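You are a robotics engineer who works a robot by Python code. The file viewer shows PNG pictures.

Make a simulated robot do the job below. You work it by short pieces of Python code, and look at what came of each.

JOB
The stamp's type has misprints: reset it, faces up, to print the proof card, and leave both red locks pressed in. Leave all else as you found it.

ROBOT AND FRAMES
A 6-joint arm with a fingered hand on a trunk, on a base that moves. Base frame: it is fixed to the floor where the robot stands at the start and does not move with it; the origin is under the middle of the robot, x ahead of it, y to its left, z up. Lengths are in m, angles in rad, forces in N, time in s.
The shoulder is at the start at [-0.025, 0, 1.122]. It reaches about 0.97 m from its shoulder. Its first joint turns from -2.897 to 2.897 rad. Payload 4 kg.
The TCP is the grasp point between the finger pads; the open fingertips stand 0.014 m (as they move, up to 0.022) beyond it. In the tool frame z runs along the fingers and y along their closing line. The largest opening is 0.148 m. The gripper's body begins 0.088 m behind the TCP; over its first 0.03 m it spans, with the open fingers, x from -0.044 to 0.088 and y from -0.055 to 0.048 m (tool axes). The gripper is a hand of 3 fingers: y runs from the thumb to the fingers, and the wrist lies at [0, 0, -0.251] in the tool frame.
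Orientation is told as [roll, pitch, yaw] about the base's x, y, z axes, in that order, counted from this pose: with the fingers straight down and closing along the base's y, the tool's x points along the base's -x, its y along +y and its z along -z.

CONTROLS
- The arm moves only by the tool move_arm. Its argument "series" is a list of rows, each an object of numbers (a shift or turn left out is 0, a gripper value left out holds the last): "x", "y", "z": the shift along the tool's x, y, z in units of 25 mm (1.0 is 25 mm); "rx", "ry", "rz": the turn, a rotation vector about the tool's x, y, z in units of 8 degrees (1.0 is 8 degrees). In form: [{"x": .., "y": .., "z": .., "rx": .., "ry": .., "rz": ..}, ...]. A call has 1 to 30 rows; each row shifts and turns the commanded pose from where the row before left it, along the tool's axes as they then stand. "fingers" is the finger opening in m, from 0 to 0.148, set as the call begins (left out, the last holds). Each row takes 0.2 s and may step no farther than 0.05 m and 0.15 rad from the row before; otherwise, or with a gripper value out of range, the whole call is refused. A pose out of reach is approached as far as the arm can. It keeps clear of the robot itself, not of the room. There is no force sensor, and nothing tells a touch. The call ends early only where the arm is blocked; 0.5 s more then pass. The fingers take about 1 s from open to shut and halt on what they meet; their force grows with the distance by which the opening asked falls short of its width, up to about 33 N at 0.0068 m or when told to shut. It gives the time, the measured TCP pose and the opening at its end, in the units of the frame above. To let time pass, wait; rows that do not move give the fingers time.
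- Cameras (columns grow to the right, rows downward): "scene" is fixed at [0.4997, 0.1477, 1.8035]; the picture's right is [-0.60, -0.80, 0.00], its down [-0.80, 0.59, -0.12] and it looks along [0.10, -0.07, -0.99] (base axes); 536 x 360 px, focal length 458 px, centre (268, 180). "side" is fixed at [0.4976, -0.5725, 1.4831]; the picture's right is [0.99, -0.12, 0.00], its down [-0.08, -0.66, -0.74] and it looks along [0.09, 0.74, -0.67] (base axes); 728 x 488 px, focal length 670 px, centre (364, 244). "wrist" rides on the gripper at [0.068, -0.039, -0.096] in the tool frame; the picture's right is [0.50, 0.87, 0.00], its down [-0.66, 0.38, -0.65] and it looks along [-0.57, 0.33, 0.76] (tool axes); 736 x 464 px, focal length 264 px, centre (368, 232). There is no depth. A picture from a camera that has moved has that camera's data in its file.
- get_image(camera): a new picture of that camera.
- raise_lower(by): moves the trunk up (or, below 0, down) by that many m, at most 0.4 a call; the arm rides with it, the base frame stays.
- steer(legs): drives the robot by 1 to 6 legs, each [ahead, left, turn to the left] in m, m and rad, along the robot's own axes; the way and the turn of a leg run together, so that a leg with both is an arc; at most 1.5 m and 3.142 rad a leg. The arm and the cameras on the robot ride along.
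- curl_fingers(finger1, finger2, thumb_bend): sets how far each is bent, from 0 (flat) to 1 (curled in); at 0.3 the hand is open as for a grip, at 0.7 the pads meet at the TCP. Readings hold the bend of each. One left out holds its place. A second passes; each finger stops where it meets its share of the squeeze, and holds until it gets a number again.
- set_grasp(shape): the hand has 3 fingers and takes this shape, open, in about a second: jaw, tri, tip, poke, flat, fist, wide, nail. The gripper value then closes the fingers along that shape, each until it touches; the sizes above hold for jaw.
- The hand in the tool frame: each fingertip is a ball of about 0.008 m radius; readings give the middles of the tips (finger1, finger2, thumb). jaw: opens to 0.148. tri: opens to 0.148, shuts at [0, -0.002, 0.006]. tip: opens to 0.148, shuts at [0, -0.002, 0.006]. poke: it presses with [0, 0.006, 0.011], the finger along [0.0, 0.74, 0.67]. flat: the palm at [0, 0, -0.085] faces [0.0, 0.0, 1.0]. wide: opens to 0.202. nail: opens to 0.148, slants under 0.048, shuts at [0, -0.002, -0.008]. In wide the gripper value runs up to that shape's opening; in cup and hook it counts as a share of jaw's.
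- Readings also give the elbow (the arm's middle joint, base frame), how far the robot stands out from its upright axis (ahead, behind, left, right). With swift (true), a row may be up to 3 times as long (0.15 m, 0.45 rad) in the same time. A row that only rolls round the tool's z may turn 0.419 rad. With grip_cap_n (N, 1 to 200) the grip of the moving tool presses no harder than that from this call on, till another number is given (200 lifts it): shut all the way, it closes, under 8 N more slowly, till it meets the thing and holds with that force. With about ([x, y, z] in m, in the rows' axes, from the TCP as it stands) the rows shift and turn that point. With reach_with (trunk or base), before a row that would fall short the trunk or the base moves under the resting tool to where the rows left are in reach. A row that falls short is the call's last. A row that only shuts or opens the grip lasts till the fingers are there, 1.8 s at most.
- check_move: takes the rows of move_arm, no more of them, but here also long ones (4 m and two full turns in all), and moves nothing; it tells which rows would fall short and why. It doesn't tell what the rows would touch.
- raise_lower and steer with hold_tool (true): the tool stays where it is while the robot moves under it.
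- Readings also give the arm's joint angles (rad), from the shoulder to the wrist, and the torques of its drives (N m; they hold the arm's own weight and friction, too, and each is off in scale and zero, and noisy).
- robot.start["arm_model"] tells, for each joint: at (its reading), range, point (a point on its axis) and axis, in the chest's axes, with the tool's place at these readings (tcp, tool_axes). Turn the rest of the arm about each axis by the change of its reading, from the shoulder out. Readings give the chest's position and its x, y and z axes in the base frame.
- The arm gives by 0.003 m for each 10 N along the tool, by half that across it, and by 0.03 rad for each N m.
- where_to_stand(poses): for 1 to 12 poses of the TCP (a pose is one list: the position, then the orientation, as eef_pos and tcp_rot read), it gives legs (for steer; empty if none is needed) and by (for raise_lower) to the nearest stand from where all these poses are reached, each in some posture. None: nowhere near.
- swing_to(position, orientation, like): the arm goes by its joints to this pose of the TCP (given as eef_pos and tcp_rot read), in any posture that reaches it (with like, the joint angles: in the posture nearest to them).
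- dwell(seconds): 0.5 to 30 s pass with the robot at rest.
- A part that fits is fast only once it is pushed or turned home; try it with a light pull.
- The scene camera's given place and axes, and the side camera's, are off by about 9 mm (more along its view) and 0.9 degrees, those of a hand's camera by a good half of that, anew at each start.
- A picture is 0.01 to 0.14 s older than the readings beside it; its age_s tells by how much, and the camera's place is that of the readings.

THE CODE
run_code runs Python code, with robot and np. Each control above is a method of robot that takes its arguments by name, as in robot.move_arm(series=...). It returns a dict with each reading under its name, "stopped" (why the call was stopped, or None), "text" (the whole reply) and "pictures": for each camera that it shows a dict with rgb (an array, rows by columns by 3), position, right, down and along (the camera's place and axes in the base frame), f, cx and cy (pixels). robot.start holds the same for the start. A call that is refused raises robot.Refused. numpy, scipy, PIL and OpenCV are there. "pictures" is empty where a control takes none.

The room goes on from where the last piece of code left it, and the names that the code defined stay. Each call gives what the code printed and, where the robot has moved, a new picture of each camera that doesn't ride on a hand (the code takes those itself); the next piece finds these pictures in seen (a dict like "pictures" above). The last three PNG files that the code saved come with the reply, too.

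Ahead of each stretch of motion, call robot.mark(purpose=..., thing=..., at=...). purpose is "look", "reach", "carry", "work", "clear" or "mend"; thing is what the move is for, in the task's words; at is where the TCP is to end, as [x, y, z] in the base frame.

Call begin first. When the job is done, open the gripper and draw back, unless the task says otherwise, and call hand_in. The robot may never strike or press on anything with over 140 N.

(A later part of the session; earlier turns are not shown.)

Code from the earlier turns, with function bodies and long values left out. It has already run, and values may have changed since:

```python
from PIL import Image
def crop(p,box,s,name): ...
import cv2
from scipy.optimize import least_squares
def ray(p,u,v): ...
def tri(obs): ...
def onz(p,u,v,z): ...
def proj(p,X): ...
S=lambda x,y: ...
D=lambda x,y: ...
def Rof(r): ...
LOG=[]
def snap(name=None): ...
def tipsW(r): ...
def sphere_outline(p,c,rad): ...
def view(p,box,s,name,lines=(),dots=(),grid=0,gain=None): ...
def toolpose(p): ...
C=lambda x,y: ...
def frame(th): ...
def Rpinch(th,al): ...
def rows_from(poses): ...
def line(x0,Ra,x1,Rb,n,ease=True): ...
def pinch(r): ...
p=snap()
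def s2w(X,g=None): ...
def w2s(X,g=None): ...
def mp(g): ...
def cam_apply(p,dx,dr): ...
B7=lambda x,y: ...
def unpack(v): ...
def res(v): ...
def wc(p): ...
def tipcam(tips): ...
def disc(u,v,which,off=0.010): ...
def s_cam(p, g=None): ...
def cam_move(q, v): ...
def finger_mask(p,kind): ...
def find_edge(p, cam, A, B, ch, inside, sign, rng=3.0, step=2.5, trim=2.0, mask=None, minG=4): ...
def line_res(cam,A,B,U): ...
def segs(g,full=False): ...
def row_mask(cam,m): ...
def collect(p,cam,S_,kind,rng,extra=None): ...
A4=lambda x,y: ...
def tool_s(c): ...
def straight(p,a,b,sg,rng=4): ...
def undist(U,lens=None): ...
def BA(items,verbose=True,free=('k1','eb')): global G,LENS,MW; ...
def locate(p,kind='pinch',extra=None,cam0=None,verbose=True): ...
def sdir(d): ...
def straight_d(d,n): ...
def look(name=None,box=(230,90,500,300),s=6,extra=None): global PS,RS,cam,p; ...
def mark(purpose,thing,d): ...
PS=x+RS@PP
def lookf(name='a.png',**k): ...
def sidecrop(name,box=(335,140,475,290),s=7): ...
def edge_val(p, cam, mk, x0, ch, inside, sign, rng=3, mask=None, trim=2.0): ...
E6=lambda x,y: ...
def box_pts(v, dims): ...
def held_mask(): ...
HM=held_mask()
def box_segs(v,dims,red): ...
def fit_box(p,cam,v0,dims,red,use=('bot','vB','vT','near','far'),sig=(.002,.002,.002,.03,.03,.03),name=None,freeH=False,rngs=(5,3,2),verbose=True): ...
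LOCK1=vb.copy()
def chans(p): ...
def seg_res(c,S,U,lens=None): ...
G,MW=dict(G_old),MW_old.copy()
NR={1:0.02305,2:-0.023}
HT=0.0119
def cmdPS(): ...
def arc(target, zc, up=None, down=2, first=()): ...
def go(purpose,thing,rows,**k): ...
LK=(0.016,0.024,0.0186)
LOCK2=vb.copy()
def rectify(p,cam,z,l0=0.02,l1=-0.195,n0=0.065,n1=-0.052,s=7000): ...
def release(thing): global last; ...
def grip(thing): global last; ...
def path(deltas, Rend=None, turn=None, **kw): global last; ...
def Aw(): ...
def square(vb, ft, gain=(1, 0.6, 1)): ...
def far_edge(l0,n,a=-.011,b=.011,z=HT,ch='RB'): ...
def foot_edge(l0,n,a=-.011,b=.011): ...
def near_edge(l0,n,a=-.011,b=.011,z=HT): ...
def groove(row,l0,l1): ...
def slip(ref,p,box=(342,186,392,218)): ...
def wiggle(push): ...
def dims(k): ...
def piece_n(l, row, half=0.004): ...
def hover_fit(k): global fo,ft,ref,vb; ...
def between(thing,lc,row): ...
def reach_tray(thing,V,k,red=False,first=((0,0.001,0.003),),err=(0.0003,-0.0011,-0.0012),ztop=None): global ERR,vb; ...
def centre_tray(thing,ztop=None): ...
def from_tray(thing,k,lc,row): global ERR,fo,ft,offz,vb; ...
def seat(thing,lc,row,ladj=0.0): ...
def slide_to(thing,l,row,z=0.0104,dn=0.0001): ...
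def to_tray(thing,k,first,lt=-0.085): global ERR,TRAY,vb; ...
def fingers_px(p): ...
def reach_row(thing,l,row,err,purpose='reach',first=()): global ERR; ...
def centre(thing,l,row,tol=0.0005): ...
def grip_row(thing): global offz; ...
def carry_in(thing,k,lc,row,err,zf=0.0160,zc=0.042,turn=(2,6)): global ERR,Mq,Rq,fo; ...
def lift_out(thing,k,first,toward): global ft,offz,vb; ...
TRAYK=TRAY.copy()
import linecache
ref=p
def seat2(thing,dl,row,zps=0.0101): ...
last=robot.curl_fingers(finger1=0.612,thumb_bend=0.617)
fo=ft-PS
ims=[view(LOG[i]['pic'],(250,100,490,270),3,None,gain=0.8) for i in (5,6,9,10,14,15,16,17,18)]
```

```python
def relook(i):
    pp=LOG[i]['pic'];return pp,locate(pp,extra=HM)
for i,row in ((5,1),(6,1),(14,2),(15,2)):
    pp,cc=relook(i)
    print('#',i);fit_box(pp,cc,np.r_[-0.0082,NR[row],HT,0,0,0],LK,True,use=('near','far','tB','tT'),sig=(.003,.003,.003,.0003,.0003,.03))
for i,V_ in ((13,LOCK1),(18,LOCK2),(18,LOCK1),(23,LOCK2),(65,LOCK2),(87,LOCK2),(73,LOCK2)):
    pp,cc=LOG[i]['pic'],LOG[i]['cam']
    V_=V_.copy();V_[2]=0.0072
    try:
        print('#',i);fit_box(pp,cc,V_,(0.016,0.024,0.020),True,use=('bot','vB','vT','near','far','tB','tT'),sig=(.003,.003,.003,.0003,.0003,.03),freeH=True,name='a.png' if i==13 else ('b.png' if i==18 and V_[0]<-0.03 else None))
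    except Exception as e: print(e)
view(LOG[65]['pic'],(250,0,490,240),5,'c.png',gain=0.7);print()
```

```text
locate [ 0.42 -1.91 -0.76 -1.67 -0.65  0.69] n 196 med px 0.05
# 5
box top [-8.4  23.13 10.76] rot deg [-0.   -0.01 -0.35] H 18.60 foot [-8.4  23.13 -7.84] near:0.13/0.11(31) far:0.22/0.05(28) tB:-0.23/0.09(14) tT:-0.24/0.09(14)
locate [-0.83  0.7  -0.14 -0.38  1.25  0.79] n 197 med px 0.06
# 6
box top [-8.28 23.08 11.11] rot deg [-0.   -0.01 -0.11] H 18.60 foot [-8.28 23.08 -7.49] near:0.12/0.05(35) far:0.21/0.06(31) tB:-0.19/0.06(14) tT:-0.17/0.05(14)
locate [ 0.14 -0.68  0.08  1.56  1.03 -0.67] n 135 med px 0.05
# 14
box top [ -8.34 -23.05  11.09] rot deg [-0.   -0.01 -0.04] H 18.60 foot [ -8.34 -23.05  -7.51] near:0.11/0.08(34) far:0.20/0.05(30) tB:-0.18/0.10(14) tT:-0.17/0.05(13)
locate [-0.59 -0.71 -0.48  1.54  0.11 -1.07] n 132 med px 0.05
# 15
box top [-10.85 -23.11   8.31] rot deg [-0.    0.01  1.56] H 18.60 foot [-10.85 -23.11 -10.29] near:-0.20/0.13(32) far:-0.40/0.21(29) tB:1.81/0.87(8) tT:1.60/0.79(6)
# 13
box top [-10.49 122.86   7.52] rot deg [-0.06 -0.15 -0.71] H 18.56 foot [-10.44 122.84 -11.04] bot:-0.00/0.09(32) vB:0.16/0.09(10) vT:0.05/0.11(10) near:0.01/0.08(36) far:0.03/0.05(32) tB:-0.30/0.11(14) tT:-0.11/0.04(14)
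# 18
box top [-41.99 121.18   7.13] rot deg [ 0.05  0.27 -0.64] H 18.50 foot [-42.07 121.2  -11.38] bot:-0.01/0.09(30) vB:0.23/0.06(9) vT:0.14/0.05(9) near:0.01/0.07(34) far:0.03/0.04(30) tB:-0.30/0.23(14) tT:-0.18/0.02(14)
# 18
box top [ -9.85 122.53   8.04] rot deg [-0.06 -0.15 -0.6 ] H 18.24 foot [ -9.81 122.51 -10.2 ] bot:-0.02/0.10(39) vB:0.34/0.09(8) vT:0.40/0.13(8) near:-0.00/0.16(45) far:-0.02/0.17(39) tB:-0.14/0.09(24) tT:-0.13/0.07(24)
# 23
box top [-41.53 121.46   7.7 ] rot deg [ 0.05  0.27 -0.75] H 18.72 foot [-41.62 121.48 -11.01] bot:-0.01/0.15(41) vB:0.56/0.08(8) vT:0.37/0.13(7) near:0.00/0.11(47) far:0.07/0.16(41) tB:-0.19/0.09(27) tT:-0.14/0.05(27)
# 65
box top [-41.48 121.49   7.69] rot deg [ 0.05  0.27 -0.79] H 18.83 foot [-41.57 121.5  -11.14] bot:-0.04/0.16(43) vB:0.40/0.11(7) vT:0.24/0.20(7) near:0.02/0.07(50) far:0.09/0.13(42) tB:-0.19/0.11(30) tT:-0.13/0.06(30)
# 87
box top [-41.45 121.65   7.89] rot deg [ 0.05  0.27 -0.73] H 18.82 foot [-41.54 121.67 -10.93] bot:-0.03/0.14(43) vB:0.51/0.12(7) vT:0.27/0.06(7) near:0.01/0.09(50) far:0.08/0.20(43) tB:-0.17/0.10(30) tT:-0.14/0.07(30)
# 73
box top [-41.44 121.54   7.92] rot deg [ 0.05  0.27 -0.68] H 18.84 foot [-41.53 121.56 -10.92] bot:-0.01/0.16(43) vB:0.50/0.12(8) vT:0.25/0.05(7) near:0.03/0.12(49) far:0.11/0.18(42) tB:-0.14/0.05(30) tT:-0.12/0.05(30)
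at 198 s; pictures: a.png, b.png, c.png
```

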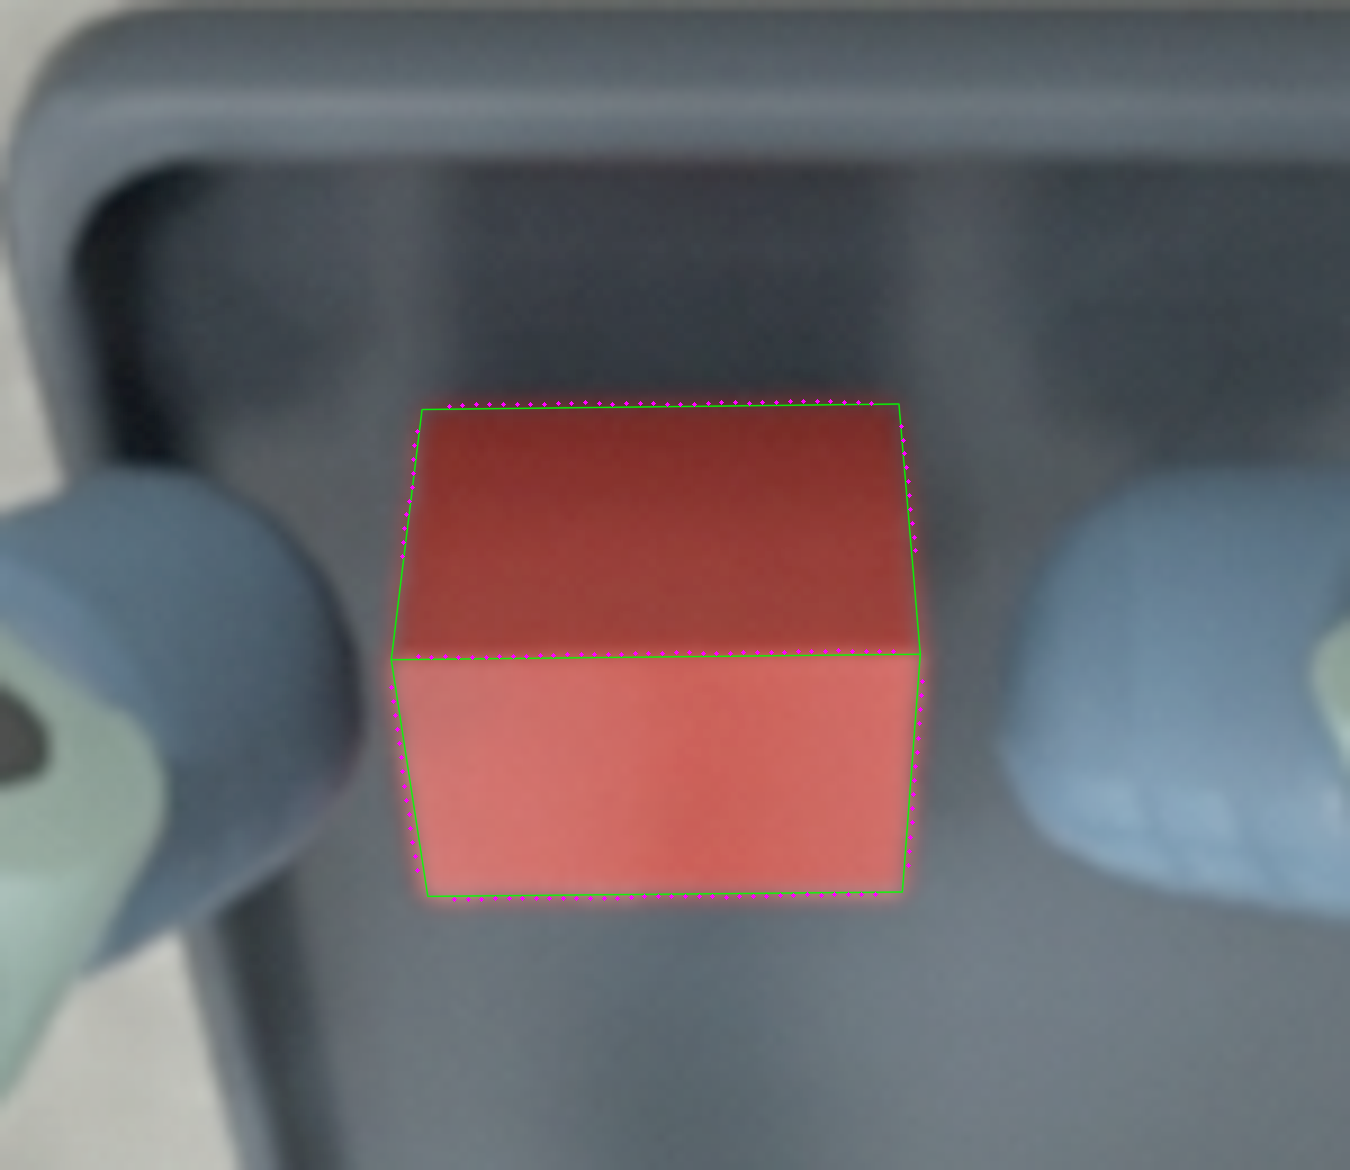

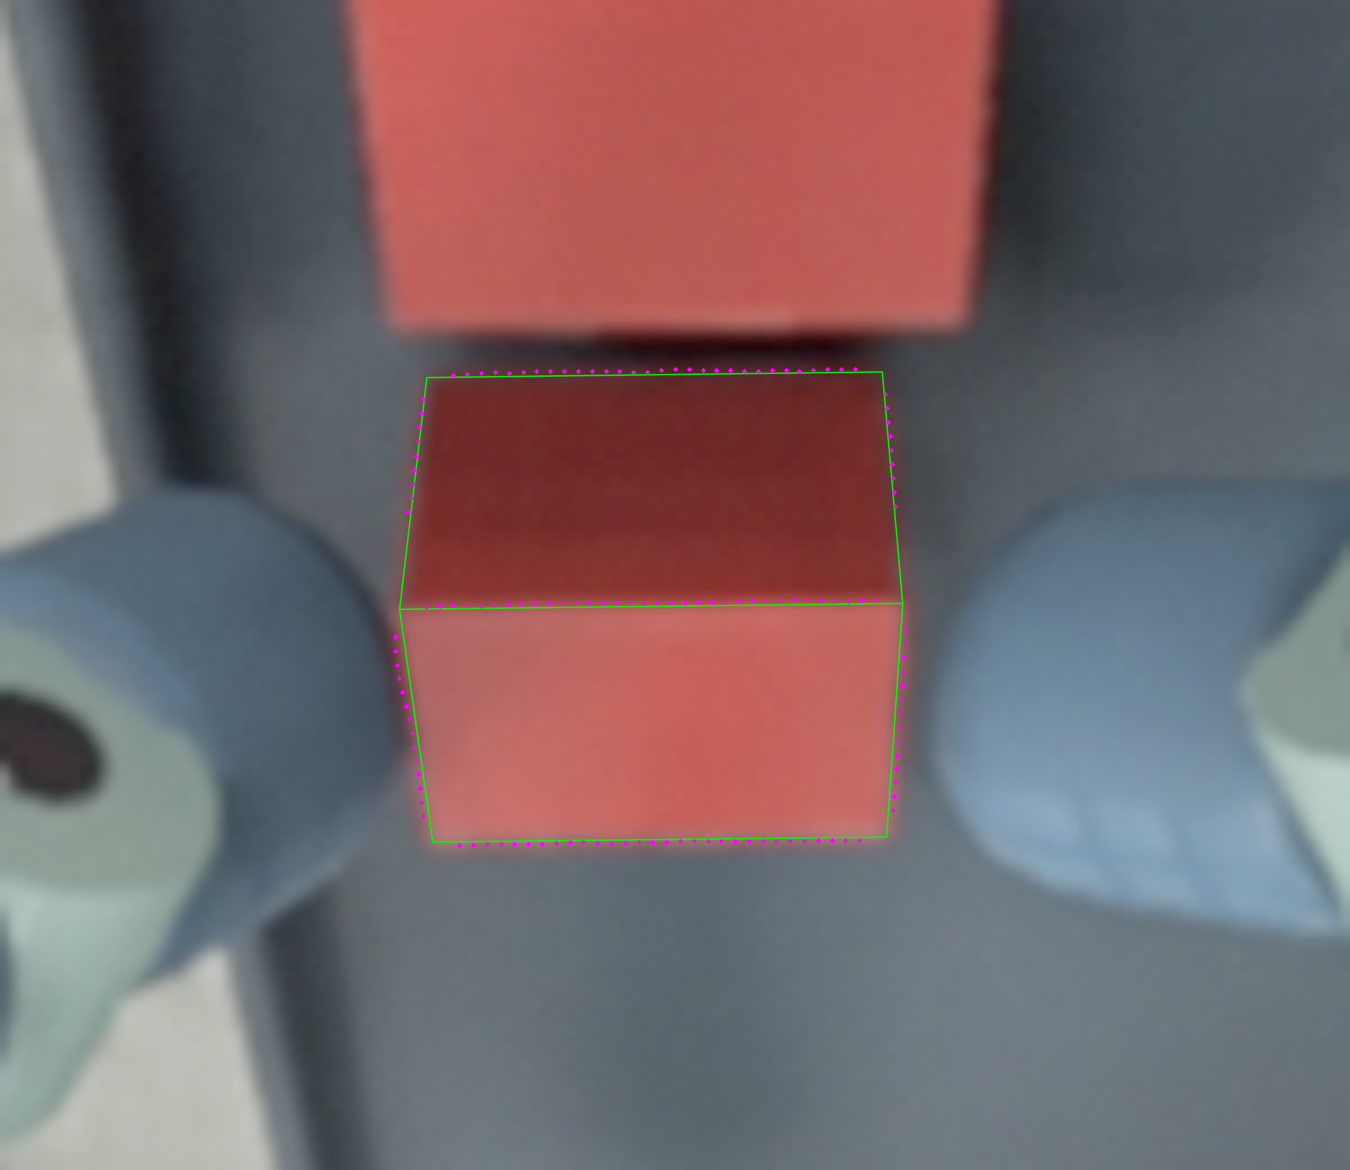

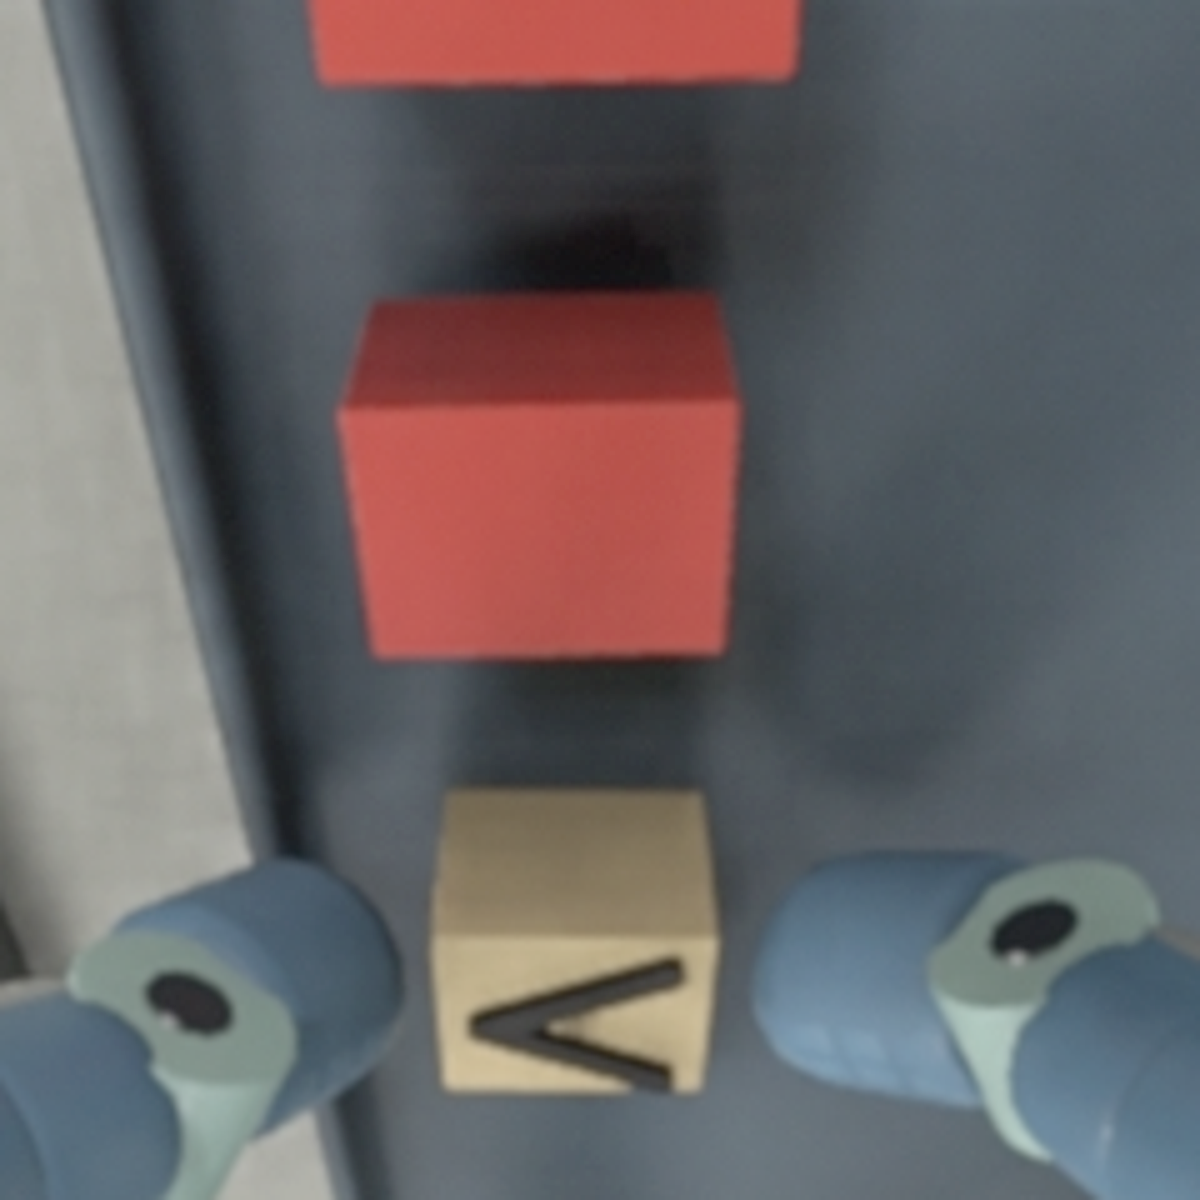

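```python
def mv_fit(obs,v0,d0,red=True):
    x=np.r_[v0[:3],v0[5],d0]
    for rng in (4,3,2):
        E=[]
        for pp,cc,use in obs:
            S_=box_segs(np.r_[x[:3],0,0,x[3]],tuple(x[4:7]),red)
            for k in use:
                A,B,ch,ins,sn=S_[k]
                if k in('vB','vT'): B=A+(B-A)*0.7
                U=find_edge(pp,cc,A,B,ch,ins,sn,rng=rng,step=1.5,trim=3,minG=3)
                if len(U)>2:E.append((cc,k,U))
        def f(x):
            S_=box_segs(np.r_[x[:3],0,0,x[3]],tuple(x[4:7]),red);r=[]
            for cc,k,U in E:
                e=seg_res(cc,S_[k],U);e=np.sign(e)*np.sqrt(2*0.04*(np.sqrt(1+e*e/0.04)-1));r.append(e/(0.08*np.sqrt(min(len(U),12))))
            return np.r_[np.concatenate(r),(x[4:7]-d0)/0.002]
        x=least_squares(f,x,x_scale=.001).x
    S_=box_segs(np.r_[x[:3],0,0,x[3]],tuple(x[4:7]),red)
    print(np.round(x*1000,2),' '.join('%s:%.2f(%d)'%(k,np.median(seg_res(cc,S_[k],U)),len(U)) for cc,k,U in E));return x
R_={i:relook(i) for i in (4,5,6,14)}
print('lock2 in groove')
mv_fit([(*R_[4],('near','far','tB','tT')),(*R_[5],('near','tT')),(*R_[14],('near','far','tB','tT'))],np.r_[-0.0083,-0.023,0.0108,0,0,0],np.array([.016,.024,.019]))
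print('lock1 in groove')
mv_fit([(*R_[4],('near','far','tB','tT')),(*R_[5],('near','far','tB','tT')),(*R_[6],('near','far','tB','tT'))],np.r_[-0.0083,0.023,0.0108,0,0,0],np.array([.016,.024,.019]))
al=('bot','vB','vT','near','far','tB','tT')
print('lock2 on tray')
mv_fit([(LOG[i]['pic'],LOG[i]['cam'],al) for i in (18,23,65,73,87,62,122)if i not in(62,122)],np.r_[-0.0418,0.1213,0.0072,0,0,-0.012],np.array([.016,.024,.0186]))
mv_fit([(LOG[i]['pic'],LOG[i]['cam'],al) for i in (18,65,87)]+[(LOG[i]['pic'],LOG[i]['cam'],('near','far','tB','tT','bot')) for i in (62,122)],np.r_[-0.0418,0.1213,0.0072,0,0,-0.012],np.array([.016,.024,.0186]))
print('type on tray (K)')
mv_fit([(LOG[87]['pic'],LOG[87]['cam'],al),(LOG[110]['pic'],LOG[110]['cam'],al[:4]+al[5:])],TRAYK,np.array([.017,.024,.021]),red=False)
view(R_[4][0],(250,60,490,230),6,'a.png',gain=0.8)
view(LOG[122]['pic'],(520,0,736,180),6,'b.png',gain=0.8);print()
```

```text
locate [ 0.12  1.48  0.32 -0.87 -0.35 -0.34] n 188 med px 0.05
locate [ 0.42 -1.91 -0.76 -1.67 -0.65  0.69] n 196 med px 0.05
locate [-0.83  0.7  -0.14 -0.38  1.25  0.79] n 197 med px 0.06
locate [ 0.14 -0.68  0.08  1.56  1.03 -0.67] n 135 med px 0.05
lock2 in groove
[ -7.88 -23.01  11.52  -7.2   15.66  23.98  19.  ] near:0.02(26) far:0.05(23) tB:0.10(15) tT:-0.13(14) near:0.08(31) tT:0.17(6) near:-0.06(34) far:-0.03(30) tB:-0.13(13) tT:-0.03(13)
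lock1 in groove
[-7.82 23.11 11.5  -3.4  15.62 24.04 19.  ] near:0.15(26) far:0.08(24) tB:-0.02(14) tT:-0.01(14) near:-0.14(32) far:0.07(28) tB:0.06(13) tT:-0.08(13) near:-0.01(35) far:-0.16(31) tB:-0.05(14) tT:0.04(14)
lock2 on tray
[-41.51 121.51   7.68 -12.43  16.    24.05  18.49] bot:0.22(31) vB:-0.15(8) vT:1.03(8) near:-0.08(34) far:0.15(30) tB:-0.74(14) tT:0.74(14) bot:0.06(41) vB:0.61(7) vT:0.60(7) near:0.04(47) far:-0.05(41) tB:-0.25(27) tT:0.07(27) bot:-0.24(43) vB:0.46(7) vT:0.40(6) near:-0.13(50) far:0.11(43) tB:-0.18(30) tT:0.01(30) bot:-0.09(43) vB:0.69(7) vT:0.18(6) near:0.06(49) far:-0.13(42) tB:-0.10(29) tT:-0.20(29) bot:-0.09(43) vB:1.02(7) vT:-0.12(6) near:0.04(50) far:-0.14(43) tB:0.24(30) tT:-0.58(30)
[-41.13 121.58   8.39 -13.05  15.81  23.83  18.58] bot:-0.04(30) vB:-0.42(8) vT:1.01(8) near:-0.66(34) far:0.53(30) tB:-0.85(14) tT:0.83(14) bot:0.10(43) vB:0.31(7) vT:0.52(7) near:-0.05(50) far:-0.12(43) tB:-0.36(30) tT:0.13(30) bot:0.24(43) vB:0.89(7) vT:0.01(6) near:0.12(50) far:-0.39(43) tB:0.06(30) tT:-0.45(30) near:-0.58(29) far:0.36(26) tB:0.58(19) tT:-0.42(20) bot:-0.58(26) near:-0.42(30) far:0.51(27) tB:0.58(19) tT:-0.51(21) bot:-0.54(27)
type on tray (K)
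[-84.99 122.5    8.73  67.    16.88  24.13  20.97] bot:0.04(31) vB:-0.28(10) vT:0.85(10) near:-0.08(35) far:-0.03(26) tB:-0.62(15) tT:0.70(15) bot:-0.05(38) vB:0.31(9) vT:0.02(9) near:0.03(45) tB:0.09(25) tT:-0.51(25)
at 198 s; pictures: a.png, b.png
```

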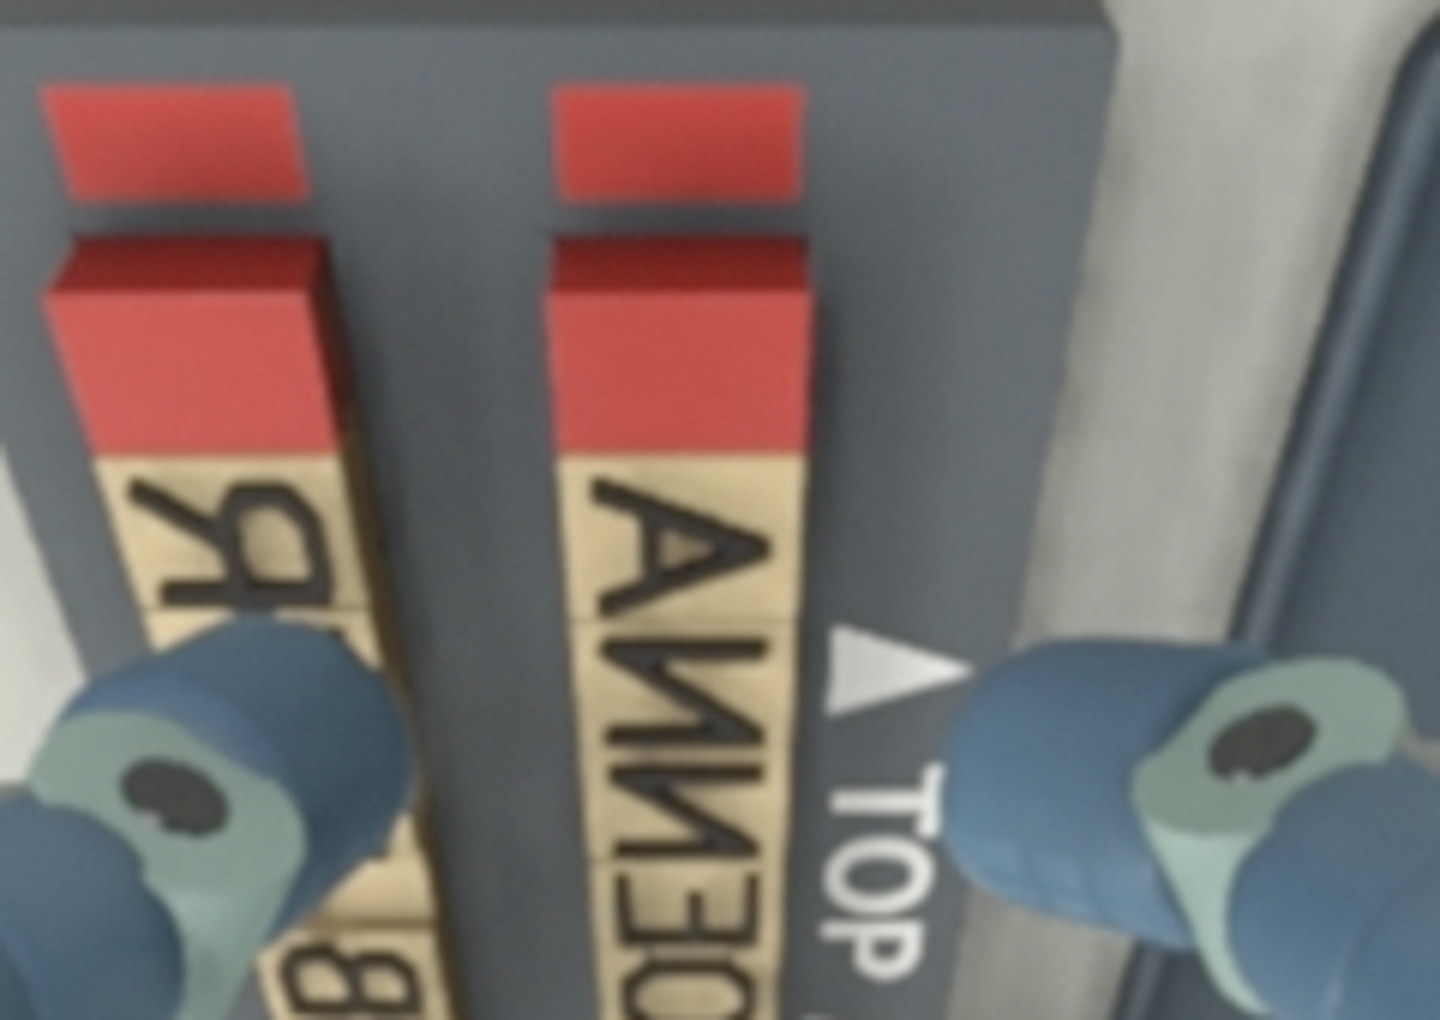

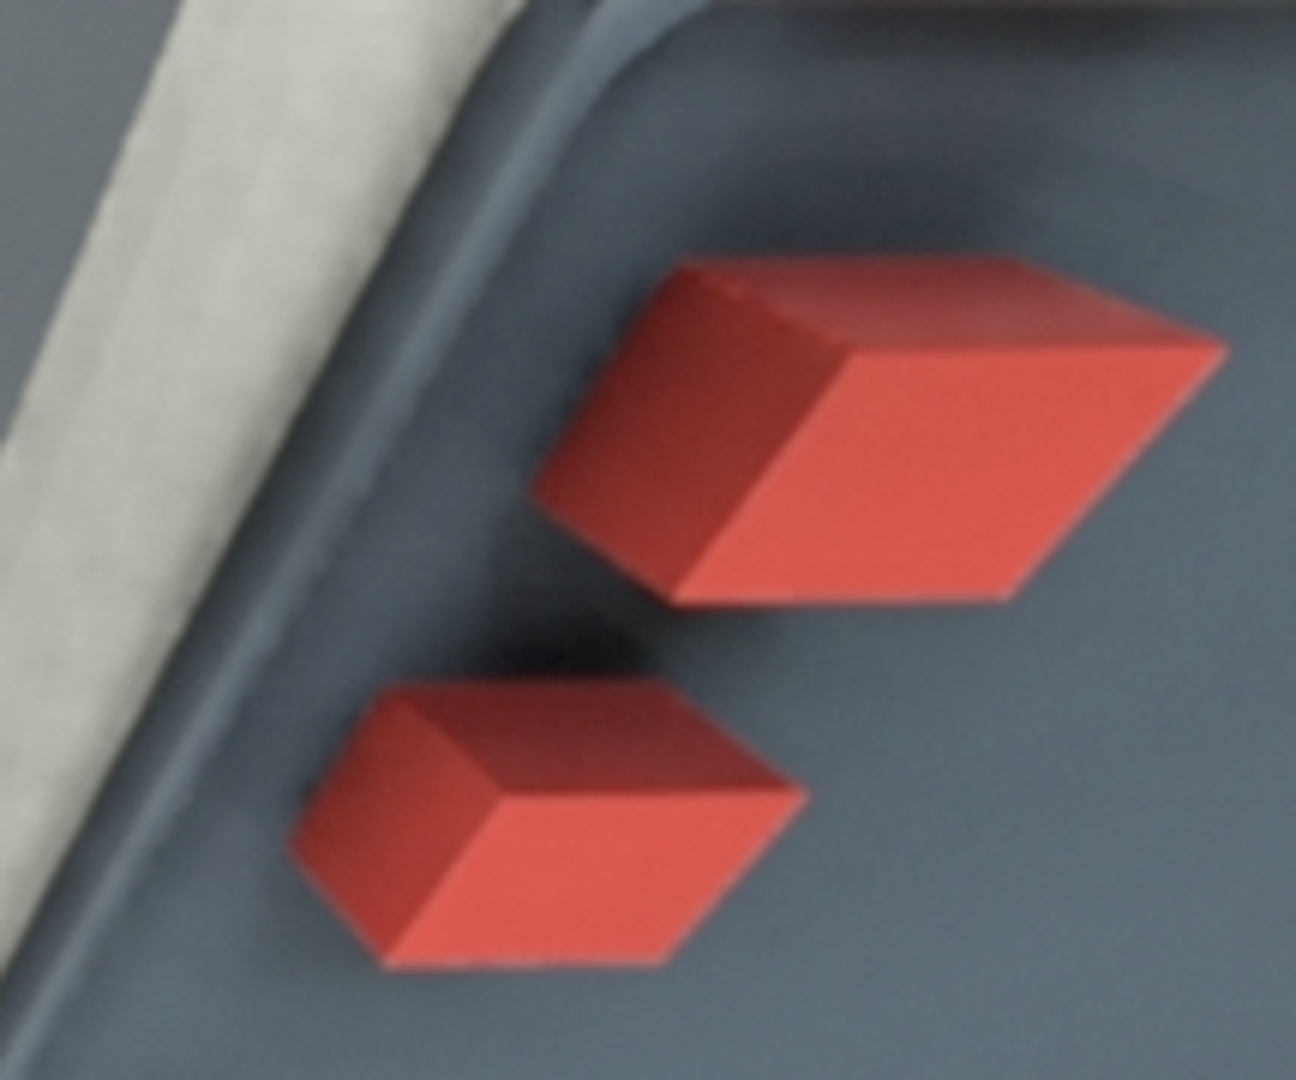

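```python
V=np.r_[-0.0418,0.1210,0.0075,0,0,0.020]
reach_tray('red lock of the bottom row',V,None,red=True,first=((0,0.0003,0.004),),err=(0.0002,-0.0009,-0.0011),ztop=0.0081)
print(fingers_px(p),last['gripper_width'])
view(p,(230,90,500,300),5,'a.png',gain=0.8)
sidecrop('c.png')
```

```text
locate [ 0.1  -1.01 -0.89 -0.24  0.91  1.29] n 117 med px 0.07
#134 pinch mm [-40.91 122.6    7.33] cmd [-41.  122.3   7.6] dir [-0.022   0.9998  0.0028] z [-0.1776 -0.0012 -0.9841] | sep 0.0471  c 0.0130 p -0.0002 z 0.0066 dc -0.0011 dz 0.0001 [0.6, 0.3, 0.6] 0.0312
act-cmd [ 0.0899  0.2977 -0.2723]
box top [-42.36 121.22   6.98] rot deg [ 0.02  0.33 -0.57] H 18.60 foot [-42.47 121.22 -11.62] bot:0.08/0.17(30) vB:0.14/0.05(9) vT:0.06/0.08(9) near:-0.05/0.09(34) far:0.04/0.08(30) tB:-0.39/0.08(14) tT:-0.15/0.07(14)
off [-1.452  -1.3809 -0.3512]
[288.  200.7 457.4 186.7] 0.0312
at 201 s; pictures: scene, side, b.png, a.png, c.png
```

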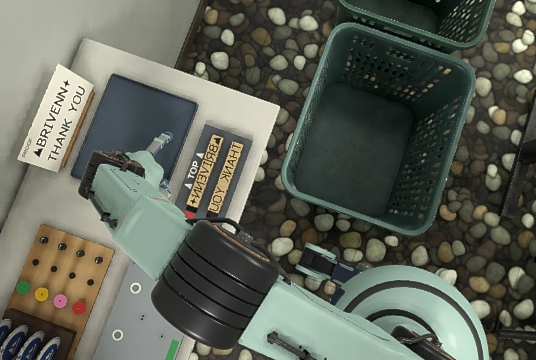

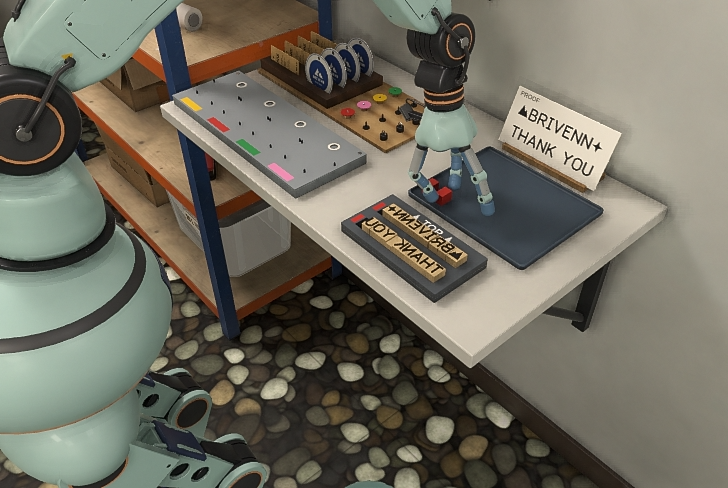

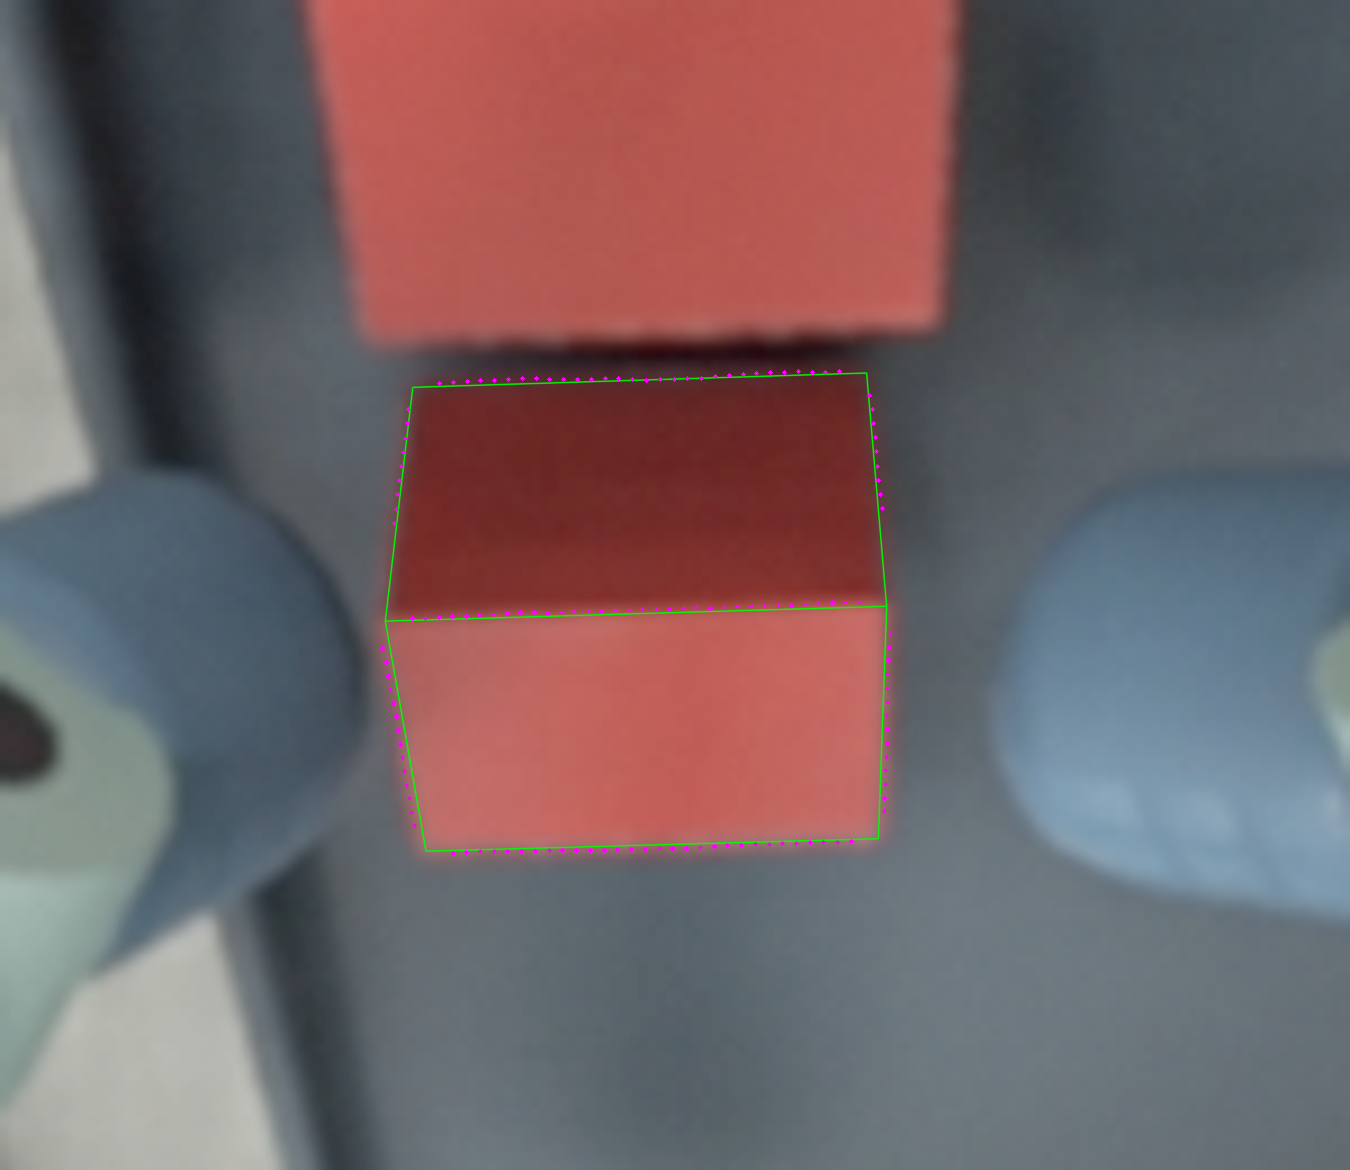

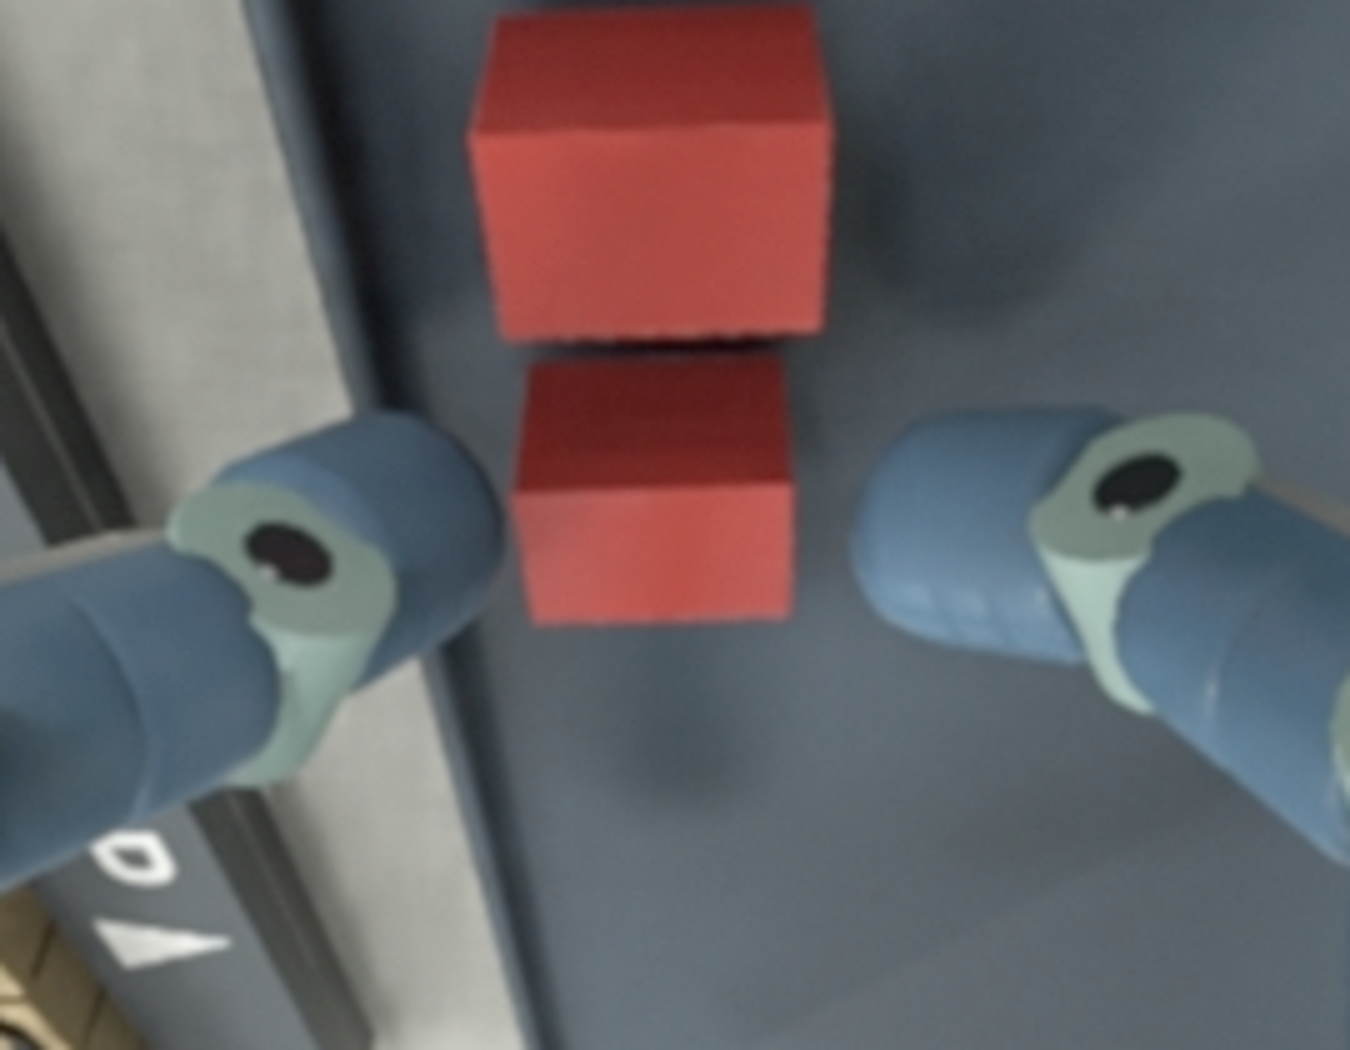

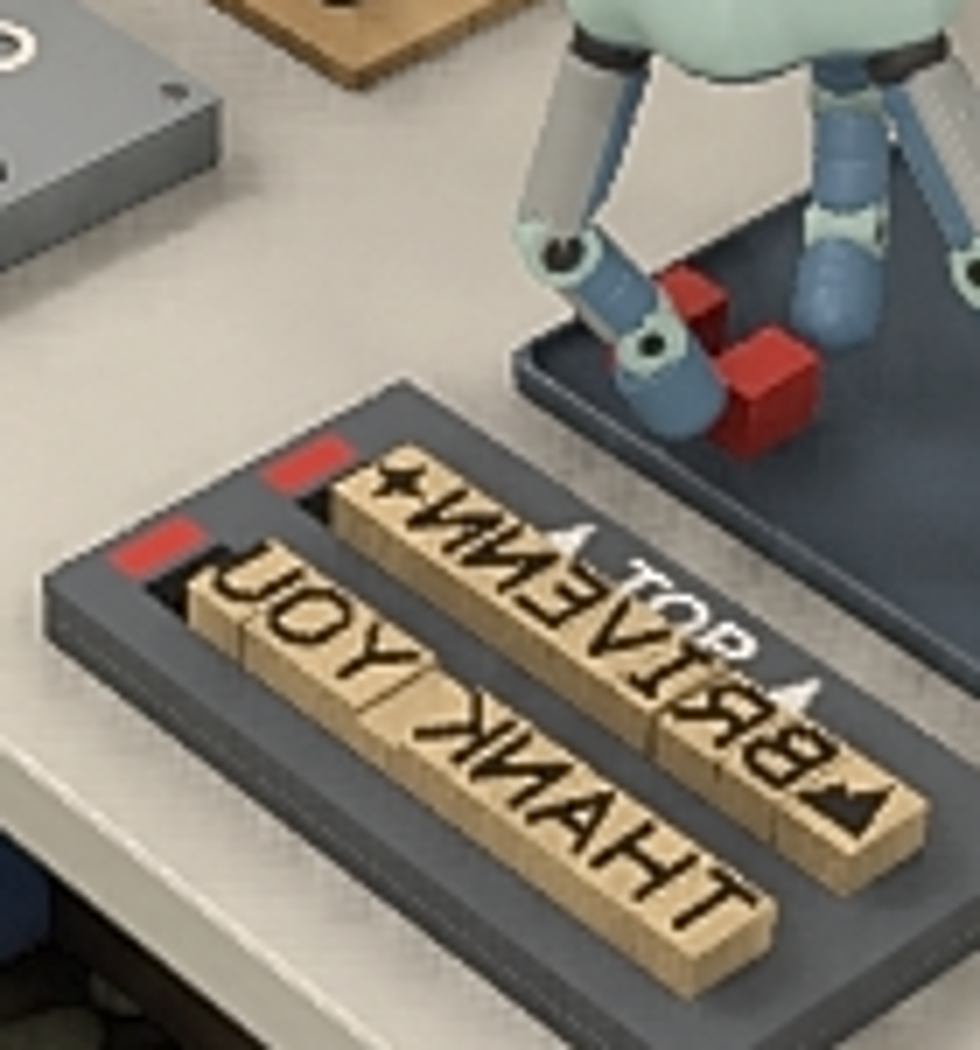

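```python
TH2='red lock of the bottom row'
go('reach',TH2,[np.array([0.0,-0.0013,-0.0009])])
look(extra=HM);print('act-cmd',(PS-cmdPS())*1000)
assert abs(PS[1]-0.1211)<0.0009 and 0.0052<PS[2]<0.0070
grip(TH2);look(extra=HM);offz=0.0078-PS[2]
print(fingers_px(p),last['gripper_width'],offz)
vb,ft=fit_box(p,cam,np.r_[-0.0438,PS[1],0.0078,0,0,0.02],LK,True,sig=(.002,.002,.00015,.05,.05,.05),use=('bot','vB','vT','near','far'),name='b.png');print('off',(vb[:3]-PS)*1000)
```

```text
locate [-1.71 -0.57 -0.98  1.04  2.22  0.54] n 118 med px 0.08
#135 pinch mm [-41.68 120.9    6.07] cmd [-41.  121.    6.7] dir [-0.0214  0.9998  0.0026] z [-0.178  -0.0012 -0.984 ] | sep 0.0471  c 0.0130 p -0.0002 z 0.0066 dc -0.0011 dz 0.0001 [0.6, 0.3, 0.6] 0.0312
act-cmd [-0.6797 -0.104  -0.6341]
locate [-1.63 -0.57 -0.99  0.68  2.63  0.22] n 117 med px 0.06
#136 pinch mm [-41.45 121.     6.37] cmd [-41.  121.    6.7] dir [-0.0212  0.9998  0.0023] z [-0.1782 -0.0015 -0.984 ] | sep 0.0372  c 0.0101 p -0.0004 z 0.0066 dc -0.0021 dz 0.0014 [0.63, 0.3, 0.62] 0.0213
[299.9 205.3 438.3 194.2] 0.0213 0.0014308594088266735
box top [-43.22 120.86   7.36] rot deg [-0.48 -0.44  2.53] H 18.60 foot [-43.08 120.7  -11.24] bot:-0.01/0.11(30) vB:0.29/0.13(9) vT:0.35/0.13(9) near:0.03/0.11(34) far:0.04/0.04(30)
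off [-1.7669 -0.1431  0.9882]
at 202 s; pictures: scene, side, b.png
```

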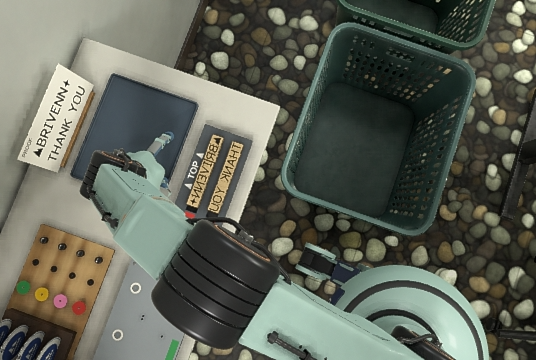

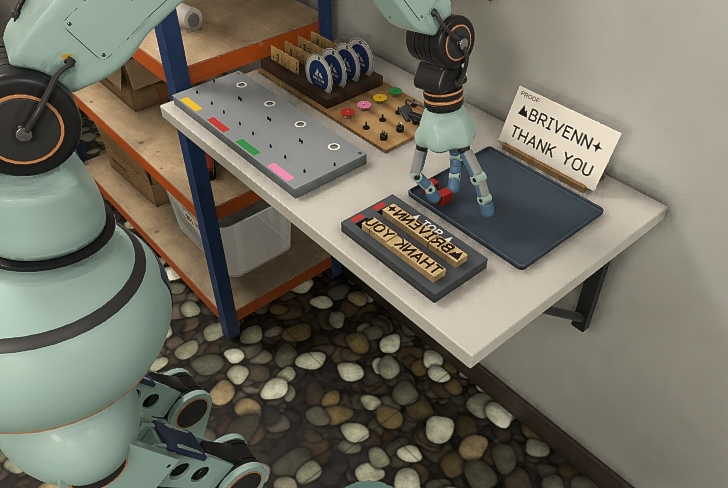

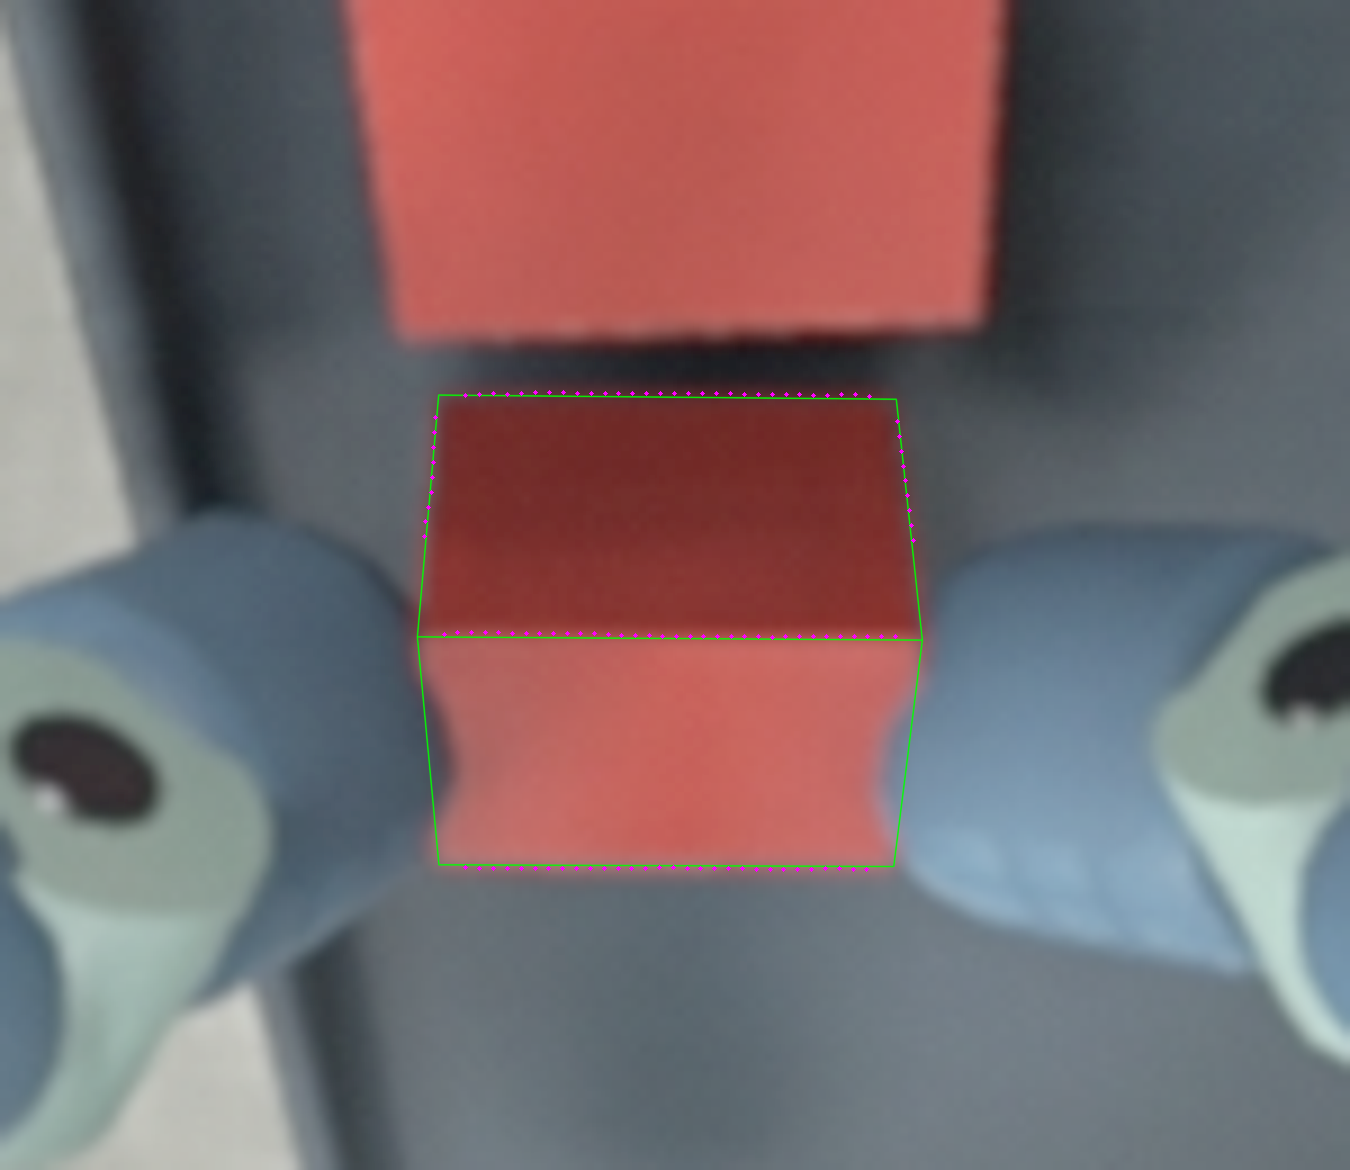

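```python
cor=np.array([0.0003,0,0.00044]);vb[:3]+=cor;ft=ft+cor
Rq,fo,Mq=square(vb,ft,gain=(0.75,0.6,1));ERR=np.array([0.0007,-0.0001,-0.0006])
go('carry',TH2,arc(np.array([-0.0052,NR[2],0.0068])-fo,0.041,down=3),Rend=Rq,turn=(2,7))
def lock_fit(zs=0.0002,name='b.png',use=('bot','vB','vT','near','far'),sg=.02):
    global vb,ft
    vb,ft=fit_box(p,cam,np.r_[PS+fo+[0,0,0.0186],0,0,0],LK,True,sig=(.001,.001,zs,sg,sg,sg),name=name,use=use)
    print('act-cmd',(PS-cmdPS())*1000,'foot pred',(PS+fo)*1000,'off',(vb[:3]-PS)*1000)
look(extra=HM);lock_fit(0.00005);ref=p
print('U edge',near_edge(-0.0167,NR[2]))
view(p,(230,90,500,300),5,'a.png',gain=0.8)
sidecrop('c.png',box=(330,170,410,250),s=12)
```

```text
locate [-0.22 -0.22 -0.43 -0.19 -1.76 -0.01] n 153 med px 0.05
#137 pinch mm [ -3.45 -22.56  23.45] cmd [ -4.49 -22.77  24.57] dir [0.0233 0.9997 0.0059] z [-0.1745  0.0098 -0.9846] | sep 0.0372  c 0.0101 p -0.0004 z 0.0066 dc -0.0021 dz 0.0014 [0.63, 0.3, 0.63] 0.0212
box top [ -5.03 -22.69  24.8 ] rot deg [-0.4  -0.67  1.57] H 18.60 foot [ -4.81 -22.82   6.21] bot:0.05/0.08(31) vB:0.15/0.05(9) vT:0.13/0.13(9) near:0.09/0.35(24) far:0.28/0.16(30)
act-cmd [ 1.0384  0.2098 -1.1201] foot pred [ -4.8616 -22.6902   6.2799] off [-1.5763 -0.1266  1.3582]
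U edge (nan, 0)
at 205 s; pictures: scene, side, b.png, a.png, c.png
```

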